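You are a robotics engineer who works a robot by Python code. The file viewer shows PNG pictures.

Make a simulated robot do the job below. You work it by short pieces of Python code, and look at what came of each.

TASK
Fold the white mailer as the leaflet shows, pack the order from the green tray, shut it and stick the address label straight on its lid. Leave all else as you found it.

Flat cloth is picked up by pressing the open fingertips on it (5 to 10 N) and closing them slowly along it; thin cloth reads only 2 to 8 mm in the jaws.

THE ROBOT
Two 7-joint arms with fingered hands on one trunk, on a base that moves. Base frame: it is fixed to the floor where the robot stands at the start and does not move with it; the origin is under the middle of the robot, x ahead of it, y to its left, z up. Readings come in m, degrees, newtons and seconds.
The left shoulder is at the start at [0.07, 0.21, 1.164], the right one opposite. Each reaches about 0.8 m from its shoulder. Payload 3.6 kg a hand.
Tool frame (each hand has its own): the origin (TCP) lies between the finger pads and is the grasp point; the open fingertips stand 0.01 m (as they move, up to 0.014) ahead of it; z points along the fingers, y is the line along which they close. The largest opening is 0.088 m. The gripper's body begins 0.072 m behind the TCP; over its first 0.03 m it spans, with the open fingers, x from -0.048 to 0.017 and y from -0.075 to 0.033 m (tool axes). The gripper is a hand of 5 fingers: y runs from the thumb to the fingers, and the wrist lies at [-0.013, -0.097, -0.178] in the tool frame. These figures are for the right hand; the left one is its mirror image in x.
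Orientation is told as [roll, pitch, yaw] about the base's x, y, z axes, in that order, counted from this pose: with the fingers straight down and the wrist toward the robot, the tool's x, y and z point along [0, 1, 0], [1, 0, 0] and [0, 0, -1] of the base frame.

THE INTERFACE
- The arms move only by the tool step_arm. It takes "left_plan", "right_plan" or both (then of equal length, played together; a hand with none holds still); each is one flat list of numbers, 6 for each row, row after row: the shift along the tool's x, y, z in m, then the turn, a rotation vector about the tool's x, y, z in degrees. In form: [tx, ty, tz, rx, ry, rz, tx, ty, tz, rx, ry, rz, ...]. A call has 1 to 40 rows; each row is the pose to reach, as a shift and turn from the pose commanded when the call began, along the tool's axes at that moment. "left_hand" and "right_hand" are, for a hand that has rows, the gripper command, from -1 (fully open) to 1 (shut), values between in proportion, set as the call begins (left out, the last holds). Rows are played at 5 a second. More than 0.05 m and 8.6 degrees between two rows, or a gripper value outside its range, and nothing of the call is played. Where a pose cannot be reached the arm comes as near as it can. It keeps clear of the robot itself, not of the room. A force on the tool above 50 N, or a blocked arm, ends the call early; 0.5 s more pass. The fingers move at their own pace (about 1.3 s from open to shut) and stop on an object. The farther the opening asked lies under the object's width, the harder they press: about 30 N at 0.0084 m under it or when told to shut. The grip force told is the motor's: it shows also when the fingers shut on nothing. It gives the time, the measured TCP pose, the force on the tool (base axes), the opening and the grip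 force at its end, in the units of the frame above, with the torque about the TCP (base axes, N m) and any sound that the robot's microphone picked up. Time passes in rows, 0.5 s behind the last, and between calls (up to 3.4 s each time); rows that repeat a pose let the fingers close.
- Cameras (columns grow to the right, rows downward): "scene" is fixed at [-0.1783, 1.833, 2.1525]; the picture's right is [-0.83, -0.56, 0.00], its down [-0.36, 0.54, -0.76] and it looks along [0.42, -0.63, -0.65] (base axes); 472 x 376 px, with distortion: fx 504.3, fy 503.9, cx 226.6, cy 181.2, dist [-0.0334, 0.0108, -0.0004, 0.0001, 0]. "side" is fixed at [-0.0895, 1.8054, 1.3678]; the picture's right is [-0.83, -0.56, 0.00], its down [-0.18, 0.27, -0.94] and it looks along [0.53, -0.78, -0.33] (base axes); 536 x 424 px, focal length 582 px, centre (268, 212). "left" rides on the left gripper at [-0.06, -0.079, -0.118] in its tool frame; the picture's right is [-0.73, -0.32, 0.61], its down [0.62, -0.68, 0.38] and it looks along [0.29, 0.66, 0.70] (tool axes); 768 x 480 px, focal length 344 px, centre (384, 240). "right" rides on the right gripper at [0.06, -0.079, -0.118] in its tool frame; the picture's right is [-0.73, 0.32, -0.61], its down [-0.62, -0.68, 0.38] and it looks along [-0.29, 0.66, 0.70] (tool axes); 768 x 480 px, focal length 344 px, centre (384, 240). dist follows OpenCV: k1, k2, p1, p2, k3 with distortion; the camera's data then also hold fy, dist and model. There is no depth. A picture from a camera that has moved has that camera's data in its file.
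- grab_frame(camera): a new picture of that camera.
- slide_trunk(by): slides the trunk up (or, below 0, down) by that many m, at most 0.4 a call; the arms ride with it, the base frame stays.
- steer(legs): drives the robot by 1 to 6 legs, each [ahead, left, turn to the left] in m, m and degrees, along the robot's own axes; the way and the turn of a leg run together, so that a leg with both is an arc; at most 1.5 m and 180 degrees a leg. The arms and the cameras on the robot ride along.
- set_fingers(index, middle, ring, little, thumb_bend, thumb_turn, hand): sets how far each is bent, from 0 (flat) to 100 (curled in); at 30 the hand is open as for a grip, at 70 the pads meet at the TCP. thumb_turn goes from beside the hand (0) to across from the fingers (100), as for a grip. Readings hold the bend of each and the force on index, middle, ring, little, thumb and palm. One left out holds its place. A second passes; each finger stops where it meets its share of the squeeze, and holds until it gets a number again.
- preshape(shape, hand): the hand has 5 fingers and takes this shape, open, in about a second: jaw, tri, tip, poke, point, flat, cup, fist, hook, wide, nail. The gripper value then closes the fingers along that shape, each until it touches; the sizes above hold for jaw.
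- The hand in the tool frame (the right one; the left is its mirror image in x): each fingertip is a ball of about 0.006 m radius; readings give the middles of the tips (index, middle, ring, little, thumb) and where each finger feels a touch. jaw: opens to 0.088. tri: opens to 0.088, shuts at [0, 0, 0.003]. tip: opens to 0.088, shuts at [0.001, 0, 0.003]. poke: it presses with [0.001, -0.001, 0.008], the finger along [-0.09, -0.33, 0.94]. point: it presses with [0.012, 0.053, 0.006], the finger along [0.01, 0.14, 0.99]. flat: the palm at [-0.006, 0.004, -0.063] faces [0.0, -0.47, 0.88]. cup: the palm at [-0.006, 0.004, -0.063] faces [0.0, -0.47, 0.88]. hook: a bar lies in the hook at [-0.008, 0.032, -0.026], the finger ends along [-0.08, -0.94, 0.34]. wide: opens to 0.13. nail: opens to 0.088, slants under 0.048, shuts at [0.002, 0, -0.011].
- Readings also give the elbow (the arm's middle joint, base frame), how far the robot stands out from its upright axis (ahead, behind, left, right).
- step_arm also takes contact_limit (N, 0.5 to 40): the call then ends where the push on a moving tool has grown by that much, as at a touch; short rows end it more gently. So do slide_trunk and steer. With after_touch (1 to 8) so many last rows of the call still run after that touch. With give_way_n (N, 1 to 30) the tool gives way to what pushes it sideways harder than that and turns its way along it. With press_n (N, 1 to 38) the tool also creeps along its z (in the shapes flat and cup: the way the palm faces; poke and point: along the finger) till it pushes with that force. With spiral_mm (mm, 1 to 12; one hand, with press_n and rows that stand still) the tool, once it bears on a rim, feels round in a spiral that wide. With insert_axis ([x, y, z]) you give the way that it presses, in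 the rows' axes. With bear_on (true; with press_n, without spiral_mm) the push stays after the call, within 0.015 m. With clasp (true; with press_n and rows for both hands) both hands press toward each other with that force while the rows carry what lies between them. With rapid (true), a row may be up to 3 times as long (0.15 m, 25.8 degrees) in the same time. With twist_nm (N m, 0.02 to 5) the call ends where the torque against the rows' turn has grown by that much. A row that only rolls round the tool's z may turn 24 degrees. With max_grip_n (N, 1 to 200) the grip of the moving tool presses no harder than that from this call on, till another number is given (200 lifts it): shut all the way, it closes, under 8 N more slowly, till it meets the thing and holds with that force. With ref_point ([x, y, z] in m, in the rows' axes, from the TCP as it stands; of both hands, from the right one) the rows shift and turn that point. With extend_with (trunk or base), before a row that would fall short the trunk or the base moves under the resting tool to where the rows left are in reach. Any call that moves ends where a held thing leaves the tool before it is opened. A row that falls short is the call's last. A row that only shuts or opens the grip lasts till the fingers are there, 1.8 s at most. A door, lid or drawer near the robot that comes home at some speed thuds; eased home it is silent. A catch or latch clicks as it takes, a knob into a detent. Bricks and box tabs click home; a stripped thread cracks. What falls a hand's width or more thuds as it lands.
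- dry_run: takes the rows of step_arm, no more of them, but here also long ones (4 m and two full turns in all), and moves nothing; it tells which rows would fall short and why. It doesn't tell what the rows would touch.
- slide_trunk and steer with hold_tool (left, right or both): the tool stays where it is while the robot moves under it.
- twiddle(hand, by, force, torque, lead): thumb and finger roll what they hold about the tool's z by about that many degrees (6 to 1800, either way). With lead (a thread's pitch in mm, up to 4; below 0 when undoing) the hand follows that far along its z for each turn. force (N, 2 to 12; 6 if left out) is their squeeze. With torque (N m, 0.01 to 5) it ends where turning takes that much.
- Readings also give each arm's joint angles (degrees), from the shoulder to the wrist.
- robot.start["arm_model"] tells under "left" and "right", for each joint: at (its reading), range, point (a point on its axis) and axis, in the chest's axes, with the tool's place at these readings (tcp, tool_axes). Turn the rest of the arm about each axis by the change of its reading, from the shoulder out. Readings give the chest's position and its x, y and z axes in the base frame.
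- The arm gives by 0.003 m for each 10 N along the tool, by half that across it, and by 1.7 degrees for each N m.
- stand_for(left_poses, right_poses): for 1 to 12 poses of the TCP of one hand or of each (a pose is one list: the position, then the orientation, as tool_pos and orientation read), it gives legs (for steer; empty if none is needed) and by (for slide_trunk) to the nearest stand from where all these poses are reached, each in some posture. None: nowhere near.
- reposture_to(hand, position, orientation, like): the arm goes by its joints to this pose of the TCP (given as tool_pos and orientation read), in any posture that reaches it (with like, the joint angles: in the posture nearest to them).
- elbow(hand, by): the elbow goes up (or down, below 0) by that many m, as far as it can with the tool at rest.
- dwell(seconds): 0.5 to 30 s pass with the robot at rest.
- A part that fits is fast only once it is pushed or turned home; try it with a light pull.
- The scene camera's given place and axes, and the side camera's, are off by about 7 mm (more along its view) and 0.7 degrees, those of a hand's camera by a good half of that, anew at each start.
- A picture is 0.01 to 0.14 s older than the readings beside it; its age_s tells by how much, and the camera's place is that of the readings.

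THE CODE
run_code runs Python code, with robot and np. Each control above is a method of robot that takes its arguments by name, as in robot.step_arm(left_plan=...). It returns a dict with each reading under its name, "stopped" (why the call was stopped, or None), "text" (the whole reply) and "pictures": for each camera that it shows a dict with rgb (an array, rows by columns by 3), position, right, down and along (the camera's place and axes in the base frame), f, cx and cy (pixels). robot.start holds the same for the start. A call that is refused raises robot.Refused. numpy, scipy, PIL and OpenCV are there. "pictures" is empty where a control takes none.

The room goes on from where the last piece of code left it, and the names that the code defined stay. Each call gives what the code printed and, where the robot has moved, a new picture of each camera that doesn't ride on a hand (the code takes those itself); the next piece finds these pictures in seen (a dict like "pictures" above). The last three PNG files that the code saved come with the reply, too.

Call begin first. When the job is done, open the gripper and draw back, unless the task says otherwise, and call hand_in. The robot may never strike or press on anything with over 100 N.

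Request:
begin()

```text
The code runs in /workdir/runs/start0.
t: 0.0
left_tool_pos: [0.4762, 0.3117, 1.1069]
left_orientation: [0.0, 0.2, 0.0]
left_ft_force: [0.1, -0.2, 0.7]
left_ft_torque: [0.05, -0.02, 0.01]
left_gripper_width: 0.0876
left_grasp_force: 0.1
left_shape: jaw
left_bend: [30.0, 30.0, 30.0, 30.0, 30.0, 97.0]
left_finger forces: [0.0, 0.0, 0.0, 0.1, 0.1, 0.0]
left_fingertips: [[-0.0055, 0.0491, 0.0021], [0.0095, 0.0494, 0.0035], [0.0233, 0.0503, 0.0003], [0.036, 0.0476, -0.0163], [-0.0003, -0.0499, 0.0011]]
left_joint angles: [-12.3, 116.8, 22.5, 120.3, 90.8, -55.9, 46.4]
left_elbow: [0.127, 0.4781, 1.3013]
right_tool_pos: [0.5262, -0.1944, 1.1496]
right_orientation: [-0.1, 0.1, -0.2]
right_ft_force: [0.0, 0.3, 0.1]
right_ft_torque: [-0.02, -0.01, 0.02]
right_gripper_width: 0.0875
right_grasp_force: 0.1
right_shape: jaw
right_bend: [30.0, 30.0, 30.0, 30.0, 30.0, 97.0]
right_finger forces: [0.0, 0.1, 0.2, 0.0, 0.1, 0.0]
right_fingertips: [[0.0056, 0.0489, 0.0024], [-0.0092, 0.0497, 0.0032], [-0.0227, 0.0501, 0.0002], [-0.0355, 0.0481, -0.0163], [0.0001, -0.051, 0.0006]]
right_joint angles: [-28.5, 139.5, 41.2, 109.5, 98.9, -54.3, 58.2]
right_elbow: [0.206, -0.393, 1.3696]
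trunk travel left (down, up): [-0.7, 0.24]
robot x, y, heading: [-0.0005, 0.0002, -0.1]
stands out: [0.591, 0.267, 0.558, 0.472]
chest position: [0.0018, 0.0006, 1.1657]
chest axes: [[1.0, 0.0, -0.0022], [0.0, 1.0, -0.0005], [0.0022, 0.0005, 1.0]]
at 0 s; pictures: scene, side
```

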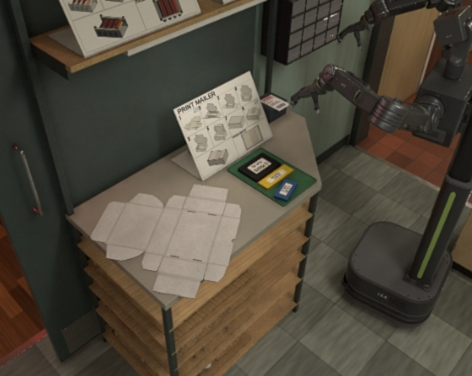

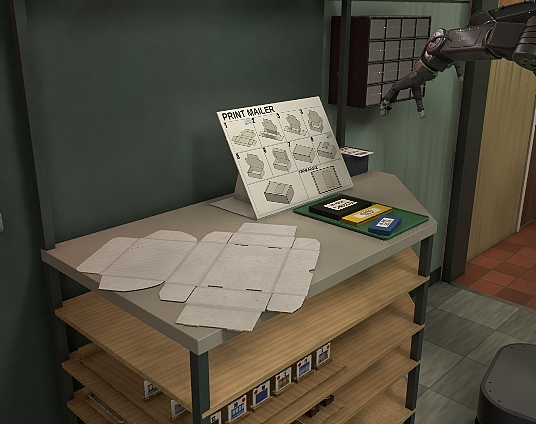

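```python
import numpy as np, cv2, json
from PIL import Image
s=robot.start
print(s.keys())
for k,v in s['pictures'].items():
    print(k,{a:(b if a!='rgb' else b.shape) for a,b in v.items()})
print(s['arm_model'])
def save(p,name,scale=1):
    im=Image.fromarray(p['rgb'] if isinstance(p,dict) else p)
    if scale!=1: im=im.resize((int(im.width*scale),int(im.height*scale)),Image.LANCZOS)
    im.save(name)
r=robot.grab_frame(camera='left'); print(r.keys(), r['text'])
save(r['pictures']['left'],'l.png')
r=robot.grab_frame(camera='right'); save(r['pictures']['right'],'r.png')
save(s['pictures']['side'],'side.png',3)
```

```text
dict_keys(['stopped', 'text', 't', 'left_tool_pos', 'left_orientation', 'left_ft_force', 'left_ft_torque', 'left_gripper_width', 'left_grasp_force', 'left_shape', 'left_bend', 'left_finger forces', 'left_fingertips', 'left_joint angles', 'left_elbow', 'right_tool_pos', 'right_orientation', 'right_ft_force', 'right_ft_torque', 'right_gripper_width', 'right_grasp_force', 'right_shape', 'right_bend', 'right_finger forces', 'right_fingertips', 'right_joint angles', 'right_elbow', 'trunk travel left (down, up)', 'robot x, y, heading', 'stands out', 'chest position', 'chest axes', 'pictures', 'arm_model'])
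scene {'position': array([-0.1783,  1.833 ,  2.1525]), 'right': array([-0.8287, -0.5597,  0.    ]), 'down': array([-0.3646,  0.5398, -0.7587]), 'along': array([ 0.4246, -0.6288, -0.6514]), 'f': 504.3, 'cx': 226.6, 'cy': 181.2, 'fy': 503.9, 'dist': array([-0.0334,  0.0108, -0.0004,  0.0001,  0.    ]), 'model': 'radial', 'age_s': 0.034, 'rgb': (376, 472, 3)}
right {'position': array([ 0.4476, -0.1339,  1.2667]), 'right': array([ 0.3207, -0.7275,  0.6064]), 'down': array([-0.6831, -0.6212, -0.384 ]), 'along': array([ 0.6561, -0.2911, -0.6962]), 'f': 343.5, 'cx': 384.0, 'cy': 240.0, 'age_s': 0.023, 'rgb': (480, 768, 3)}
left {'position': array([0.3969, 0.2528, 1.2244]), 'right': array([-0.3236, -0.7259, -0.6069]), 'down': array([-0.6819,  0.6236, -0.3822]), 'along': array([ 0.6559,  0.2902, -0.6968]), 'f': 343.5, 'cx': 384.0, 'cy': 240.0, 'age_s': 0.02, 'rgb': (480, 768, 3)}
side {'position': array([-0.0895,  1.8054,  1.3678]), 'right': array([-0.8286, -0.5598,  0.    ]), 'down': array([-0.1833,  0.2713, -0.9449]), 'along': array([ 0.5289, -0.783 , -0.3274]), 'f': 582.5, 'cx': 268.0, 'cy': 212.0, 'age_s': 0.038, 'rgb': (424, 536, 3)}
{'left': {'at': [-12.33, 116.8, 22.53, 120.32, 90.8, -55.85, 46.45], 'range': [[-66.0, 170.0], [-23.0, 147.0], [-147.0, 147.0], [2.0, 144.0], [-164.0, 164.0], [-81.0, 81.0], [-172.0, 172.0]], 'point': [[0.0675, 0.1418, 0.0004], [0.0675, 0.2098, 0.0004], [0.0762, 0.2919, 0.041], [0.1251, 0.4785, 0.1398], [0.2158, 0.4425, 0.1433], [0.3729, 0.3237, 0.123], [0.4062, 0.3237, 0.0791]], 'axis': [[0.0, -1.0, -0.0005], [0.9774, 0.0001, -0.2114], [-0.0953, -0.8923, -0.4412], [0.2002, 0.4169, -0.8866], [-0.7936, 0.5997, 0.1028], [-0.5773, -0.6887, -0.4386], [-0.6045, -0.0005, 0.7966]], 'slides': [False, False, False, False, False, False, False], 'tcp': [0.4704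, 0.3112, -0.0545], 'tool_axes': [[0.0, 1.0, 0.0006], [1.0, 0.0, 0.0034], [0.0034, 0.0006, -1.0]]}, 'right': {'at': [-28.46, 139.47, 41.19, 109.51, 98.91, -54.3, 58.16], 'range': [[-66.0, 170.0], [-23.0, 147.0], [-147.0, 147.0], [2.0, 144.0], [-164.0, 164.0], [-81.0, 81.0], [-172.0, 172.0]], 'point': [[0.0675, -0.1429, 0.0002], [0.0675, -0.2108, 0.0002], [0.1007, -0.2707, 0.0617], [0.2033, -0.3957, 0.2059], [0.2864, -0.3445, 0.2054], [0.4241, -0.208, 0.1648], [0.4574, -0.208, 0.1211]], 'axis': [[0.0, -1.0, -0.0005], [-0.8802, -0.0002, 0.4747], [0.3608, -0.6501, 0.6687], [-0.3476, 0.5716, 0.7433], [0.6953, 0.689, -0.2047], [0.6753, -0.5287, 0.5142], [0.6055, -0.0005, -0.7959]], 'slides': [False, False, False, False, False, False, False], 'tcp': [0.5218, -0.1955, -0.0125], 'tool_axes': [[0.0014, 1.0, 0.0004], [1.0, -0.0014, 0.0046], [0.0046, 0.0004, -1.0]]}}
dict_keys(['stopped', 'text', 'taken', 'pictures']) taken
at 0 s; pictures: l.png, r.png, side.png
```

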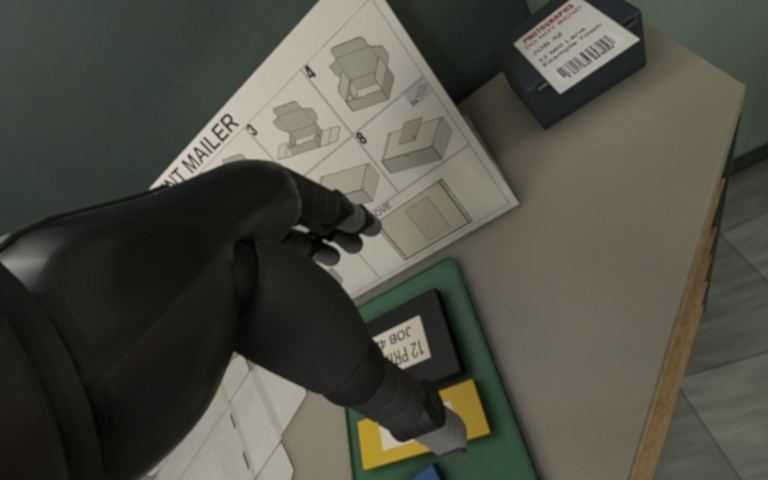

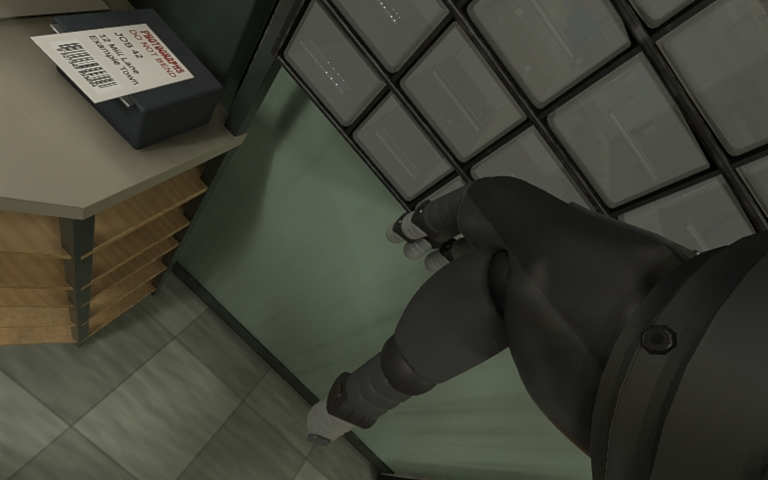

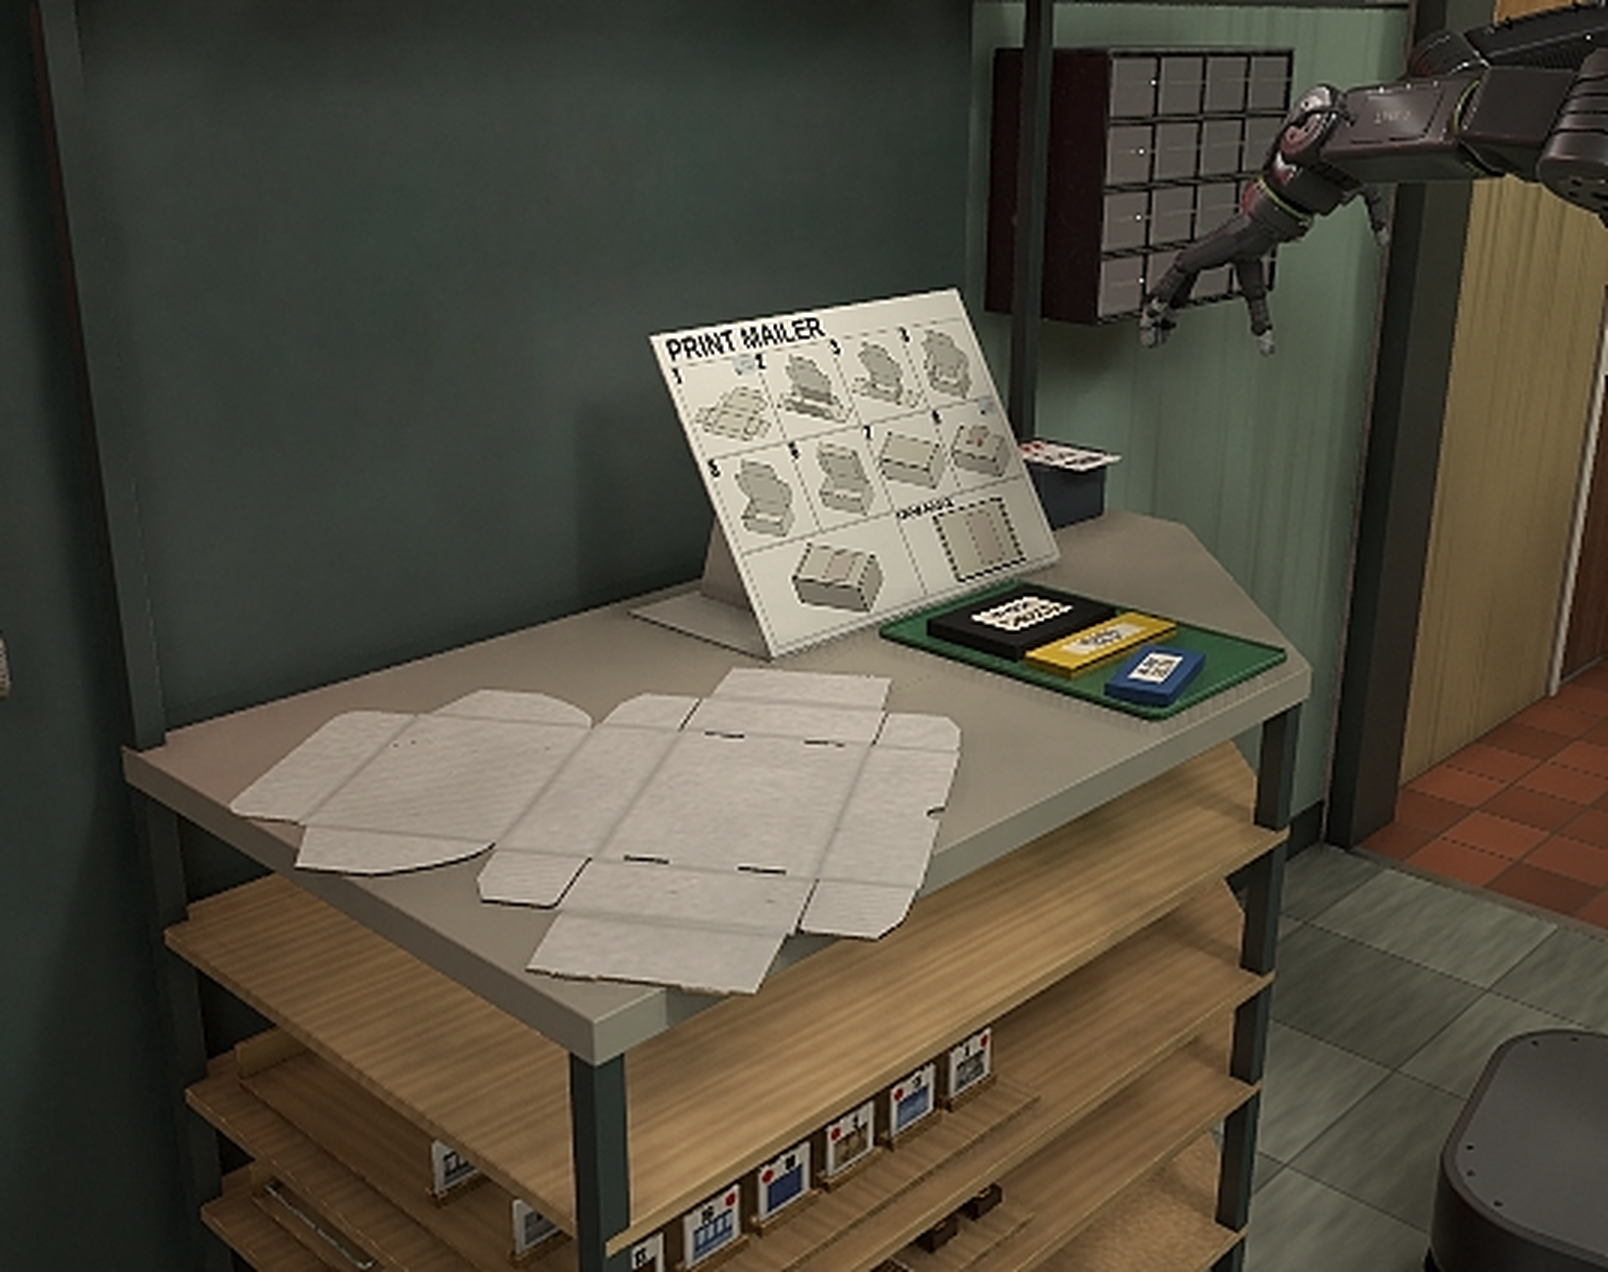

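```python
from scipy.spatial.transform import Rotation as Rot, Slerp
R0=np.array([[0,1,0],[1,0,0],[0,0,-1.]]).T
def rpy2R(o): return Rot.from_euler('xyz',o,degrees=True).as_matrix()@R0
def R2rpy(R): return Rot.from_matrix(R@R0.T).as_euler('xyz',degrees=True)
def ray(p,u,v):
    fy=p.get('fy',p['f'])
    if 'dist' in p:
        K=np.array([[p['f'],0,p['cx']],[0,fy,p['cy']],[0,0,1]])
        x,y=cv2.undistortPoints(np.array([[[u,v]]],float),K,np.array(p['dist']))[0,0]
    else: x,y=(u-p['cx'])/p['f'],(v-p['cy'])/fy
    d=p['along']+x*p['right']+y*p['down']
    return np.array(p['position']),d/np.linalg.norm(d)
def onz(p,u,v,z):
    o,d=ray(p,u,v); return o+d*(z-o[2])/d[2]
def proj(p,X):
    X=np.atleast_2d(X)-p['position']
    x=X@p['right']/(X@p['along']); y=X@p['down']/(X@p['along'])
    if 'dist' in p:
        k=p['dist']; r2=x*x+y*y; f=1+k[0]*r2+k[1]*r2*r2+k[4]*r2**3
        x,y=x*f+2*k[2]*x*y+k[3]*(r2+2*x*x), y*f+k[2]*(r2+2*y*y)+2*k[3]*x*y
    return np.c_[p['cx']+p['f']*x,p['cy']+p.get('fy',p['f'])*y]
def tri(*obs):
    A=np.zeros((3,3));b=np.zeros(3);rs=[]
    for p,u,v in obs:
        o,d=ray(p,u,v); M=np.eye(3)-np.outer(d,d); A+=M;b+=M@o; rs.append((o,M))
    X=np.linalg.solve(A,b)
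    return X,[round(float(np.linalg.norm(M@(X-o))),4) for o,M in rs]
def crop(p,name,x0,y0,x1,y1,sc=4):
    a=p['rgb'] if isinstance(p,dict) else p
    im=Image.fromarray(a[y0:y1,x0:x1]); im=im.resize((int(im.width*sc),int(im.height*sc)),Image.BICUBIC); im.save(name)
np.set_printoptions(precision=4,suppress=True,linewidth=160)
P0=s['pictures']
save(P0['scene'],'scene.png',3)
print(tri((P0['scene'],167,306),(P0['side'],595/3,1022/3)))
print(tri((P0['scene'],66,216),(P0['side'],122/3,746/3)))
print(tri((P0['scene'],321,183),(P0['side'],1310/3,668/3)))
```

```text
(array([0.4943, 1.1601, 0.8386]), [0.0045, 0.0045])
(array([1.0572, 1.0622, 0.841 ]), [0.003, 0.003])
(array([0.3543, 0.363 , 0.8391]), [0.0054, 0.0054])
at 0 s; pictures: scene.png
```

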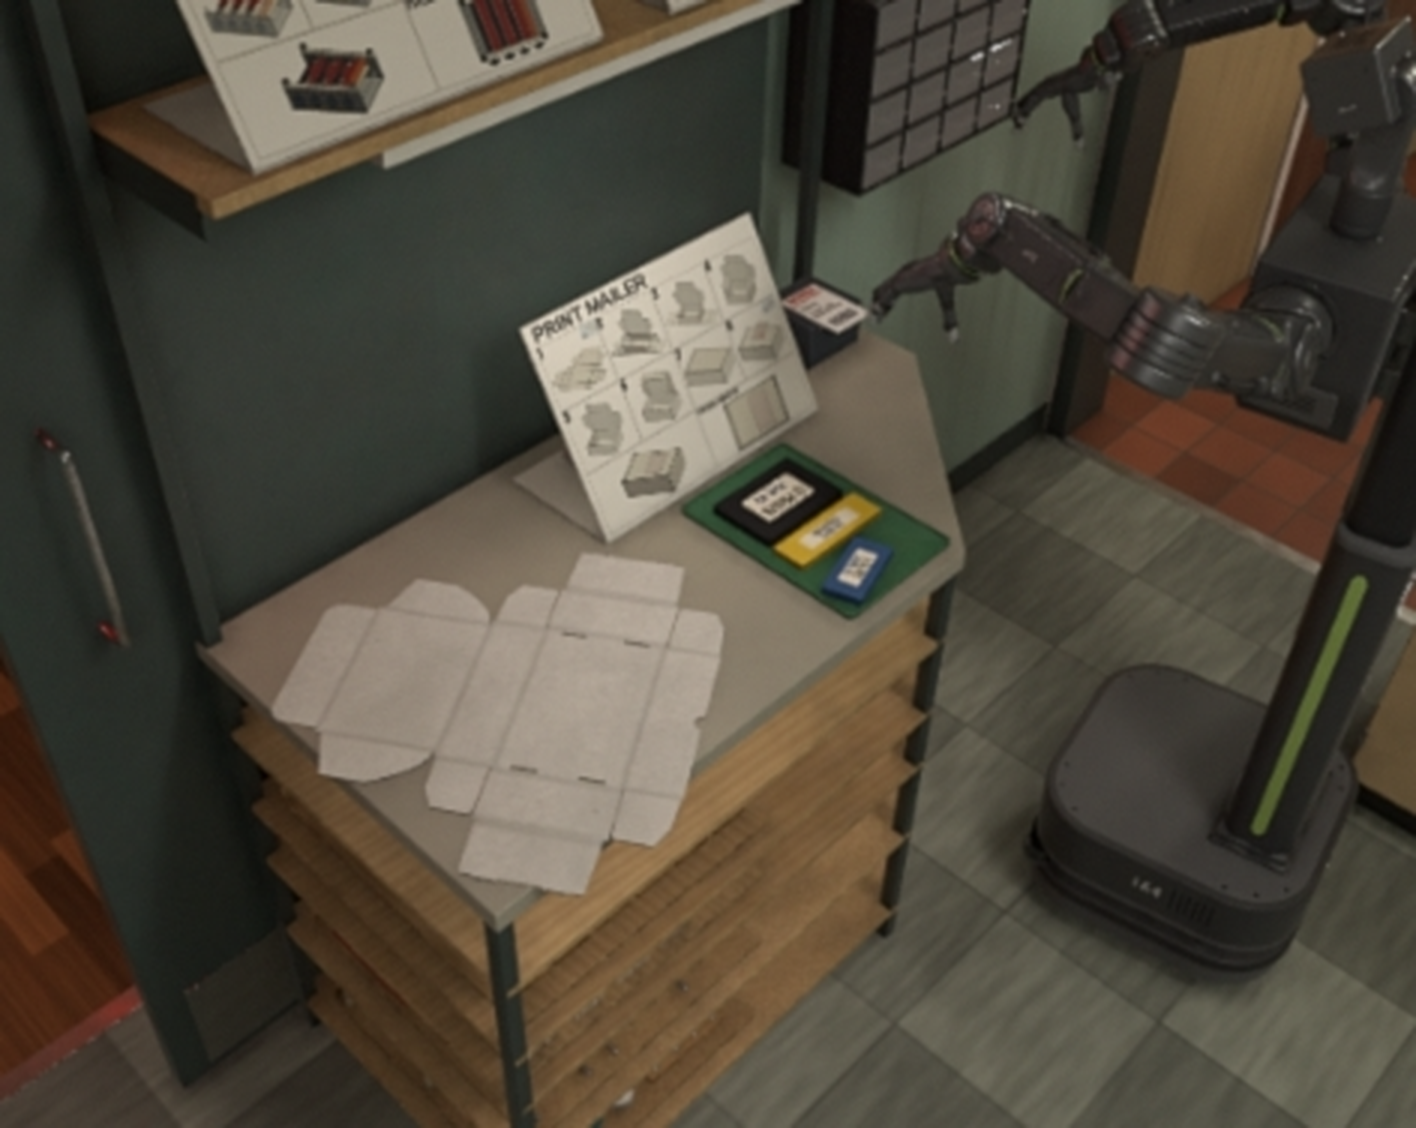

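```python
def topview(p,z,x0,x1,y0,y1,res=0.001,grid=0.05,name=None):
    # image up = +x, left = +y
    xs=np.arange(x1,x0,-res); ys=np.arange(y1,y0,-res)
    Y,X=np.meshgrid(ys,xs)
    P=np.c_[X.ravel(),Y.ravel(),np.full(X.size,z)]
    uv=proj(p,P); behind=((P-p['position'])@p['along'])<0.01
    uv[behind]=-100
    uv=uv.reshape(X.shape+(2,)).astype(np.float32)
    im=cv2.remap(p['rgb'],uv[...,0],uv[...,1],cv2.INTER_CUBIC)
    im=np.ascontiguousarray(im)
    if grid:
        for gx in np.arange(np.ceil(x0/grid)*grid,x1,grid):
            r=int(round((x1-gx)/res)); cv2.putText(im,'%.2f'%gx,(0,r),0,0.4,(255,255,0),1)
            for gy in np.arange(np.ceil(y0/grid)*grid,y1,grid):
                c=int(round((y1-gy)/res)); cv2.drawMarker(im,(c,r),(255,0,0),cv2.MARKER_CROSS,5,1)
        for gy in np.arange(np.ceil(y0/grid)*grid,y1,grid):
            c=int(round((y1-gy)/res)); cv2.putText(im,'%.2f'%gy,(c-14,12),0,0.4,(255,255,0),1)
    if name: Image.fromarray(im).save(name)
    return im
topview(P0['scene'],0.84,0.25,1.15,0.0,1.3,name='t1.png');topview(P0['side'],0.84,0.25,1.15,0.0,1.3,name='t2.png');
```

```text
at 0 s; pictures: t1.png, t2.png
```

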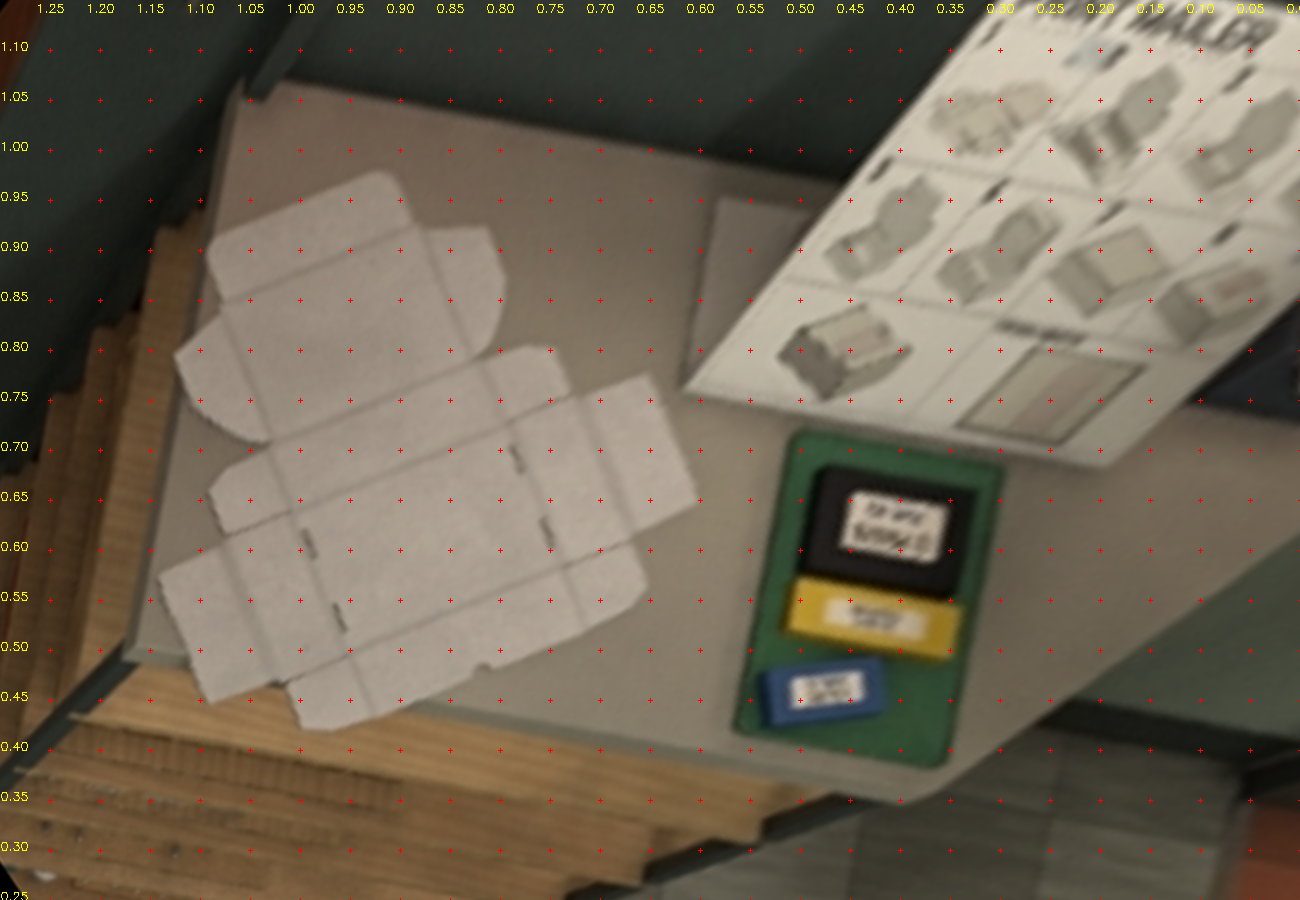

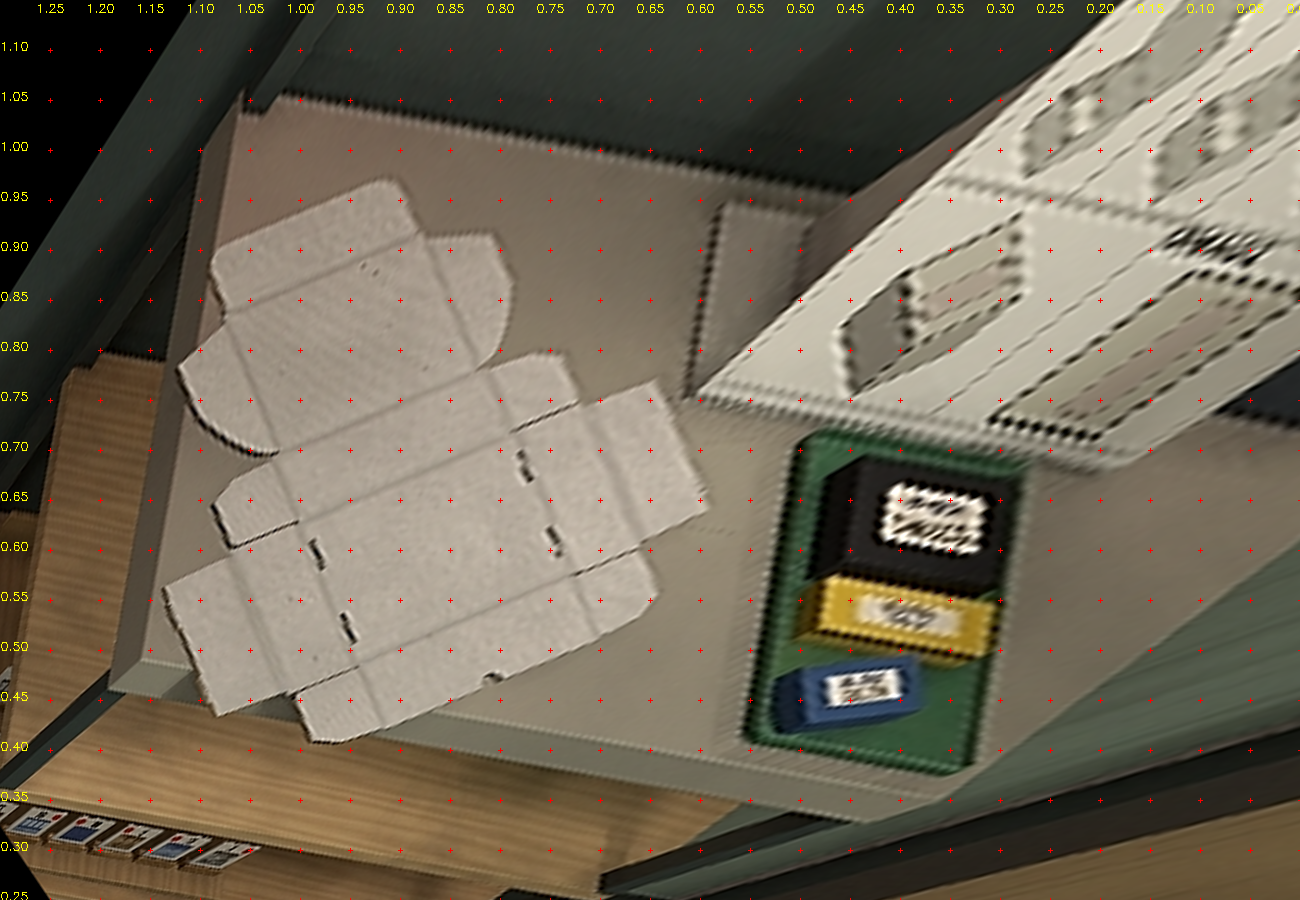

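```python
LAST=dict(s)
def upd(r):
    for k,v in r.items():
        if k not in('pictures',): LAST[k]=v
    return r
def pose(h): return np.array(LAST[h+'_tool_pos'],float), rpy2R(LAST[h+'_orientation'])
def rel(p0,Ra,p,R):
    return np.r_[Ra.T@(np.array(p)-p0), Rot.from_matrix(Ra.T@R).as_rotvec(degrees=True)]
def nsteps(pa,Ra,pb,Rb,dl,da):
    ang=np.degrees(Rot.from_matrix(Ra.T@Rb).magnitude())
    return max(1,int(np.ceil(np.linalg.norm(np.array(pb)-pa)/dl-1e-6)),int(np.ceil(ang/da-1e-6)))
def interp(pa,Ra,pb,Rb,n):
    rv=Rot.from_matrix(Ra.T@Rb).as_rotvec()
    return [(pa+(np.array(pb)-pa)*(i/n), Ra@Rot.from_rotvec(rv*i/n).as_matrix()) for i in range(1,n+1)]
def brief(r,hs=('left','right')):
    for h in hs:
        print(h[0].upper(),np.round(r[h+'_tool_pos'],4),r[h+'_orientation'],'F',r[h+'_ft_force'],'w',r[h+'_gripper_width'],'ff',r[h+'_finger forces'])
    if r.get('stopped'): print('STOP:',r['stopped'])
    for k in r:
        if 'sound' in k or 'heard' in k: print(k,r[k])
A=tri((P0['scene'],520/3,327/3),(P0['side'],652/3,336/3))
B=tri((P0['scene'],750/3,212/3),(P0['side'],957/3,289/3))
C=tri((P0['scene'],608/3,540/3),(P0['side'],773/3,658/3))
D=tri((P0['scene'],818/3,408/3),(P0['side'],1058/3,562/3))
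print(A,B,C,D,sep='\n')
CAM={}
for h in('left','right'):
    p,R=pose(h); c=P0[h]
    CAM[h]=(R.T@(c['position']-p), R.T@np.c_[c['right'],c['down'],c['along']])
    print(CAM[h])
```

```text
(array([0.9026, 0.5875, 1.1099]), [0.0044, 0.0044])
(array([0.823 , 0.1685, 1.1095]), [0.0018, 0.0018])
(array([0.7556, 0.6123, 0.8411]), [0.0049, 0.0049])
(array([0.6797, 0.1911, 0.838 ]), [0.0019, 0.0019])
(array([-0.0589, -0.0797, -0.1172]), array([[-0.7259,  0.6236,  0.2902],
       [-0.3215, -0.6806,  0.6583],
       [ 0.608 ,  0.3846,  0.6945]]))
(array([ 0.06  , -0.079 , -0.1171]), array([[-0.7274, -0.6229, -0.2876],
       [ 0.3222, -0.6803,  0.6583],
       [-0.6057,  0.3863,  0.6956]]))
at 0 s; pictures: none, as the robot has not moved
```

```python
def go(h,p=None,R=None,dl=0.04,da=7.5,hold=0,quiet=False,**kw):
    p0,Ra=pose(h)
    p=p0 if p is None else np.array(p,float); R=Ra if R is None else R
    n=nsteps(p0,Ra,p,R,dl,da)
    rows=[rel(p0,Ra,a,b) for a,b in interp(p0,Ra,p,R,n)]
    rows+= [rows[-1]]*hold
    assert len(rows)<=40,len(rows)
    r=upd(robot.step_arm(**{h+'_plan':[float(x) for x in np.ravel(rows)]},**kw))
    if not quiet: brief(r,(h,))
    return r
def dry(h,poses):
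    p0,Ra=pose(h)
    rows=[rel(p0,Ra,np.array(a),b) for a,b in poses]
    return robot.dry_run(**{h+'_plan':[float(x) for x in np.ravel(rows)]})
def look_pose(h,target,campos,px,Rnear):
    cp,cR=CAM[h]
    d=cR@np.array([(px[0]-384)/343.5,(px[1]-240)/343.5,1]); d/=np.linalg.norm(d)
    w=np.array(target)-campos; w/=np.linalg.norm(w)
    a=Rnear@d; ax=np.cross(a,w); ang=np.arctan2(np.linalg.norm(ax),a@w)
    R=Rot.from_rotvec(ax/np.linalg.norm(ax)*ang).as_matrix()@Rnear
    return np.array(campos)-R@cp,R
def snap(h,name=None,scale=1):
    p=robot.grab_frame(camera=h)['pictures'][h]
    if name: save(p,name,scale)
    return p
LC=np.array([0.79,0.39,0.975]); LN=np.array([-0.866,0.155,0.475])
p,R=look_pose('left',LC,LC+0.3*LN,(560,170),rpy2R([0,-20,0]))
print(p,R2rpy(R))
print(dry('left',[(p,R)])['text'])
```

```text
[0.6521 0.4994 1.0485] [ -0.2672 -26.7732   2.0987]
every row is in reach
left fingertips at the last pose, as now bent (base frame): [[0.695, 0.496, 1.071], [0.696, 0.51, 1.07], [0.694, 0.524, 1.073], [0.684, 0.537, 1.086], [0.606, 0.498, 1.027]]
at 0 s; pictures: scene, side
```

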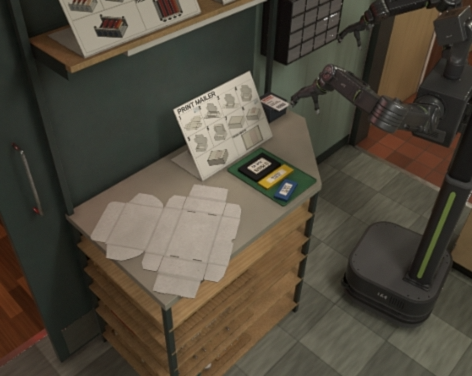

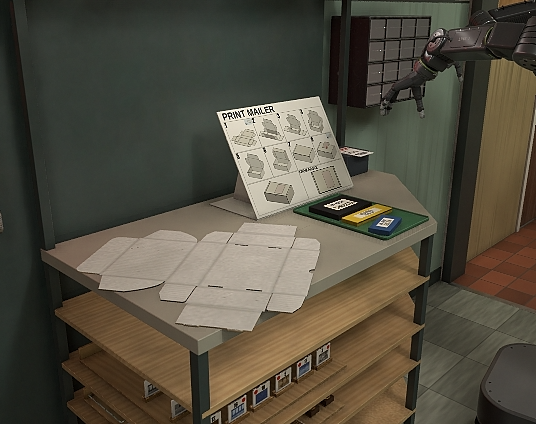

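```python
r=upd(robot.preshape(shape='fist',hand='left'))
go('left',p,R)
c=snap('left','l.png')
def rectify(c,O,U,V,res,name):
    # O top-left, U right vec, V down vec
    nu=int(np.linalg.norm(U)/res); nv=int(np.linalg.norm(V)/res)
    a,b=np.meshgrid(np.linspace(0,1,nu),np.linspace(0,1,nv))
    P=O+a.reshape(-1,1)*U+b.reshape(-1,1)*V
    uv=proj(c,P).reshape(nv,nu,2).astype(np.float32)
    im=cv2.remap(c['rgb'],uv[...,0],uv[...,1],cv2.INTER_CUBIC)
    Image.fromarray(im).save(name); return im
LA,LB,LCc=A[0],B[0],C[0]
rectify(c,LA-0.03*(LB-LA)-0.03*(LCc-LA),(LB-LA)*1.06,(LCc-LA)*1.06,0.0003,'leaf.png');
```

```text
L [0.6519 0.5046 1.0471] [-0.4, -26.8, 2.1] F [-0.2, 0.0, 0.5] w 0.0 ff [0.1, 0.1, 0.0, 0.0, 0.1, 0.0]
at 4 s; pictures: scene, side, l.png, leaf.png
```

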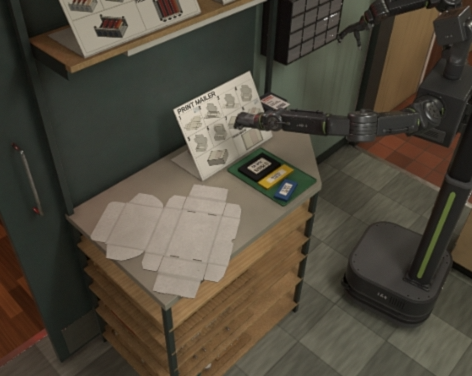

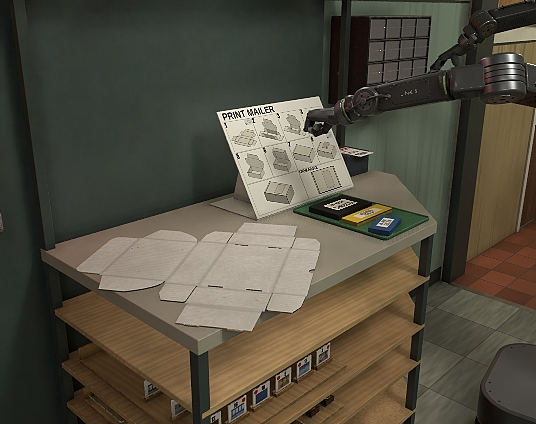

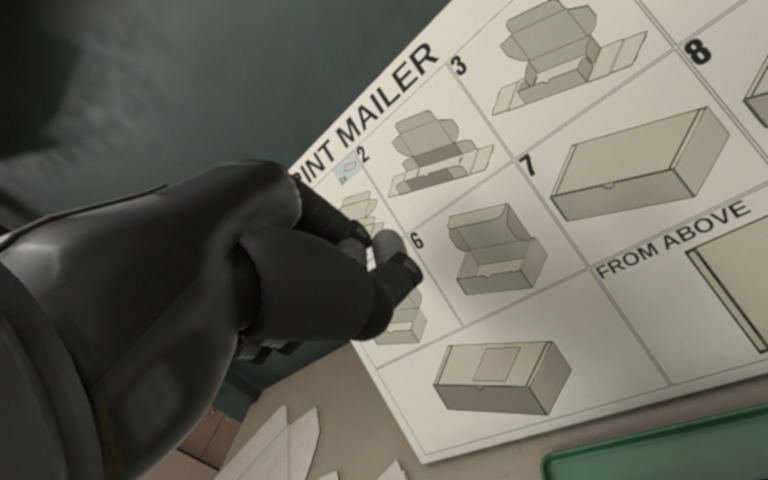

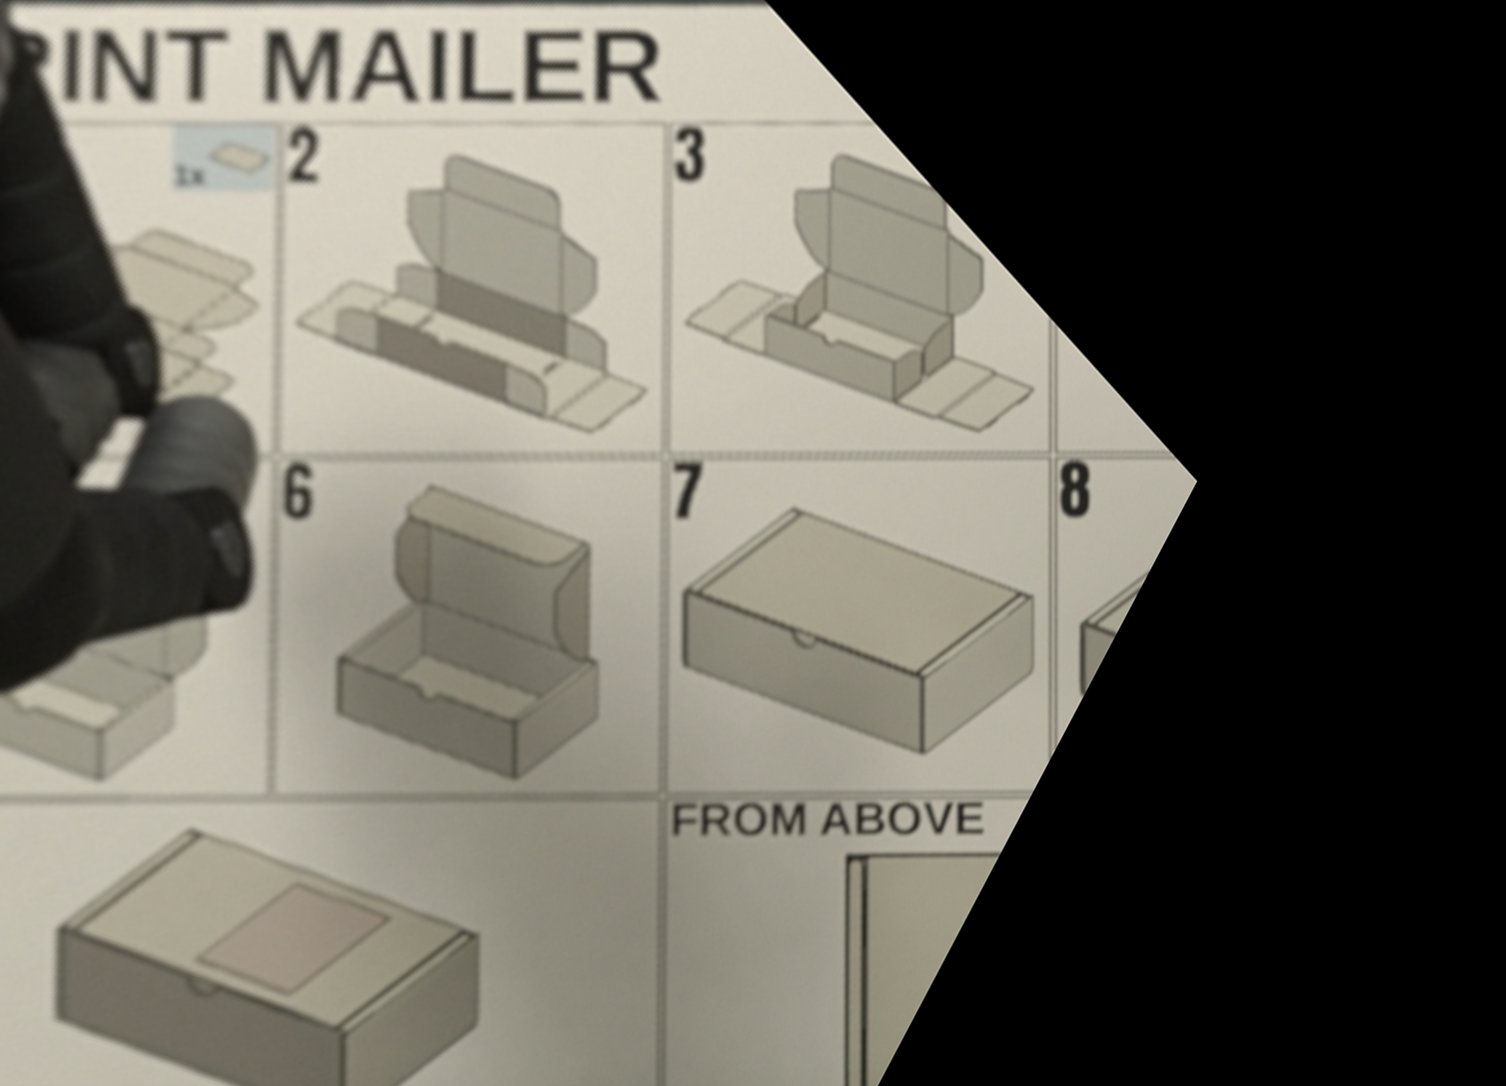

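```python
U=(LB-LA); V=(LCc-LA); Un=U/np.linalg.norm(U)
go('left',p-0.13*Un+np.array([0,0,0.02]),R)
c=snap('left'); cl1=c
rectify(c,LA-0.03*U-0.03*V,U*0.6,V*1.12,0.00025,'leaf1.png');
go('left',p+0.13*Un+np.array([0,0,0.01]),R)
c=snap('left'); cl2=c
rectify(c,LA+0.45*U-0.03*V,U*0.6,V*1.12,0.00025,'leaf2.png');
```

```text
L [0.6658 0.5855 1.065 ] [-0.3, -26.7, 2.3] F [0.4, -1.1, -0.6] w 0.0 ff [0.0, 0.0, 0.0, 0.0, 0.0, 0.1]
L [0.6297 0.3721 1.0605] [-0.1, -26.9, 1.9] F [-0.5, 0.4, 0.1] w 0.0 ff [0.1, 0.0, 0.1, 0.1, 0.0, 0.0]
at 8 s; pictures: scene, side, leaf1.png, leaf2.png
```

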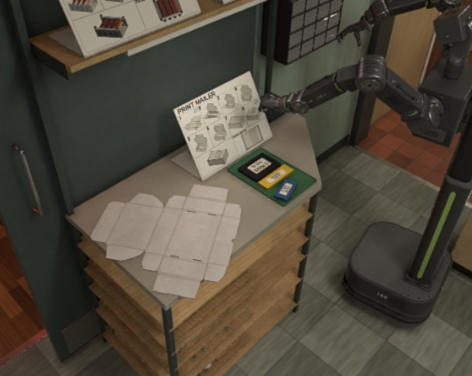

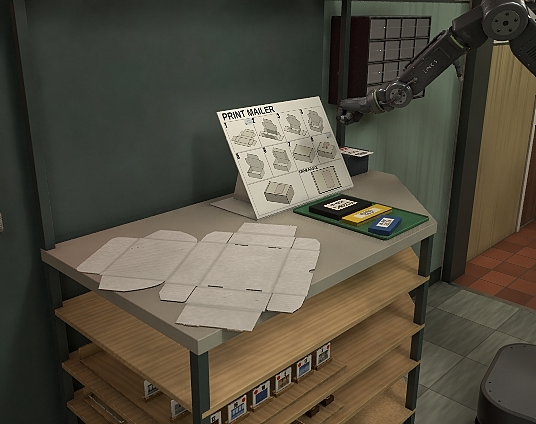

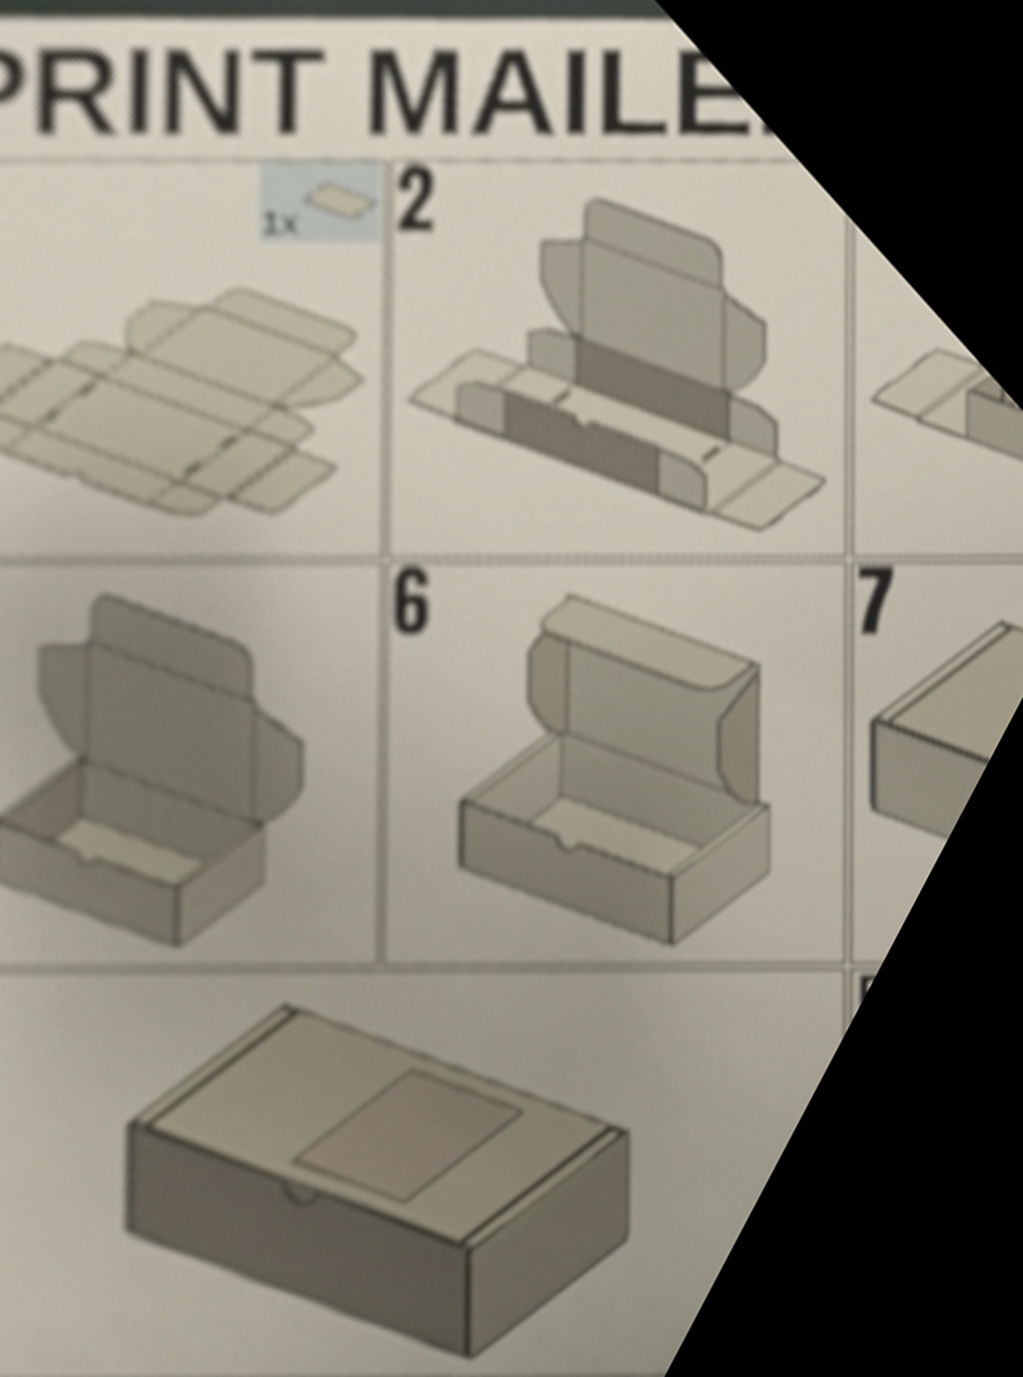

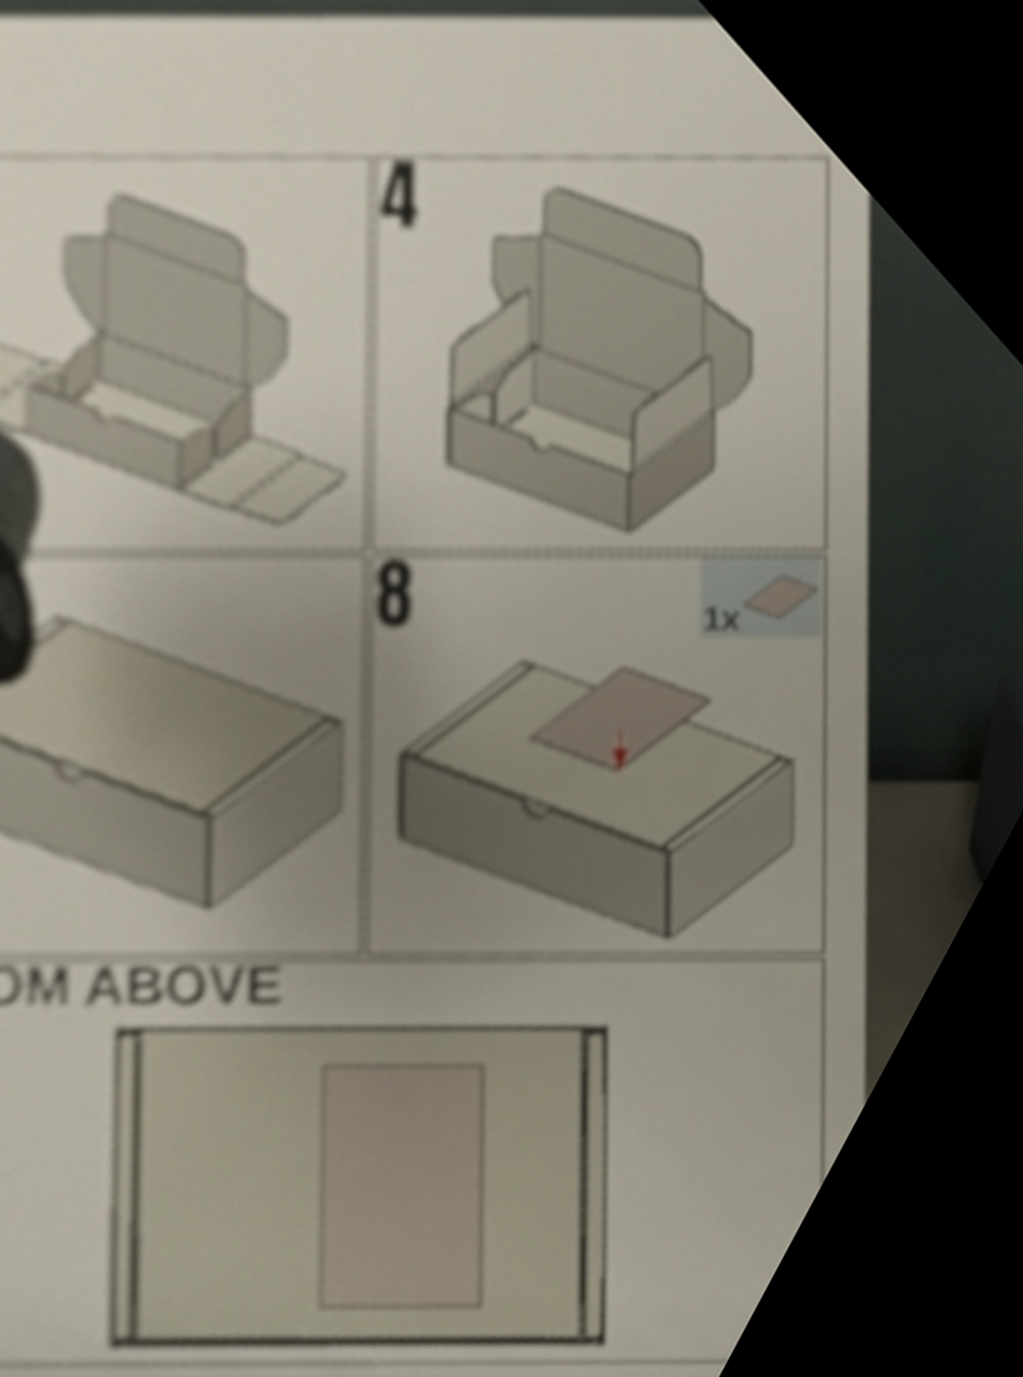

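```python
go('left',[0.40,0.28,1.12],rpy2R([0,0,0]))
topview(P0['scene'],0.0,-0.8,1.2,-0.6,1.8,res=0.002,grid=0.2,name='t1.png');
```

```text
L [0.6168 0.3655 1.0613] [-0.3, -25.8, 1.5] F [1.3, 0.7, -0.1] w 0.0 ff [0.0, 0.0, 0.0, 0.0, 0.0, 0.0]
at 9 s; pictures: scene, side, t1.png
```

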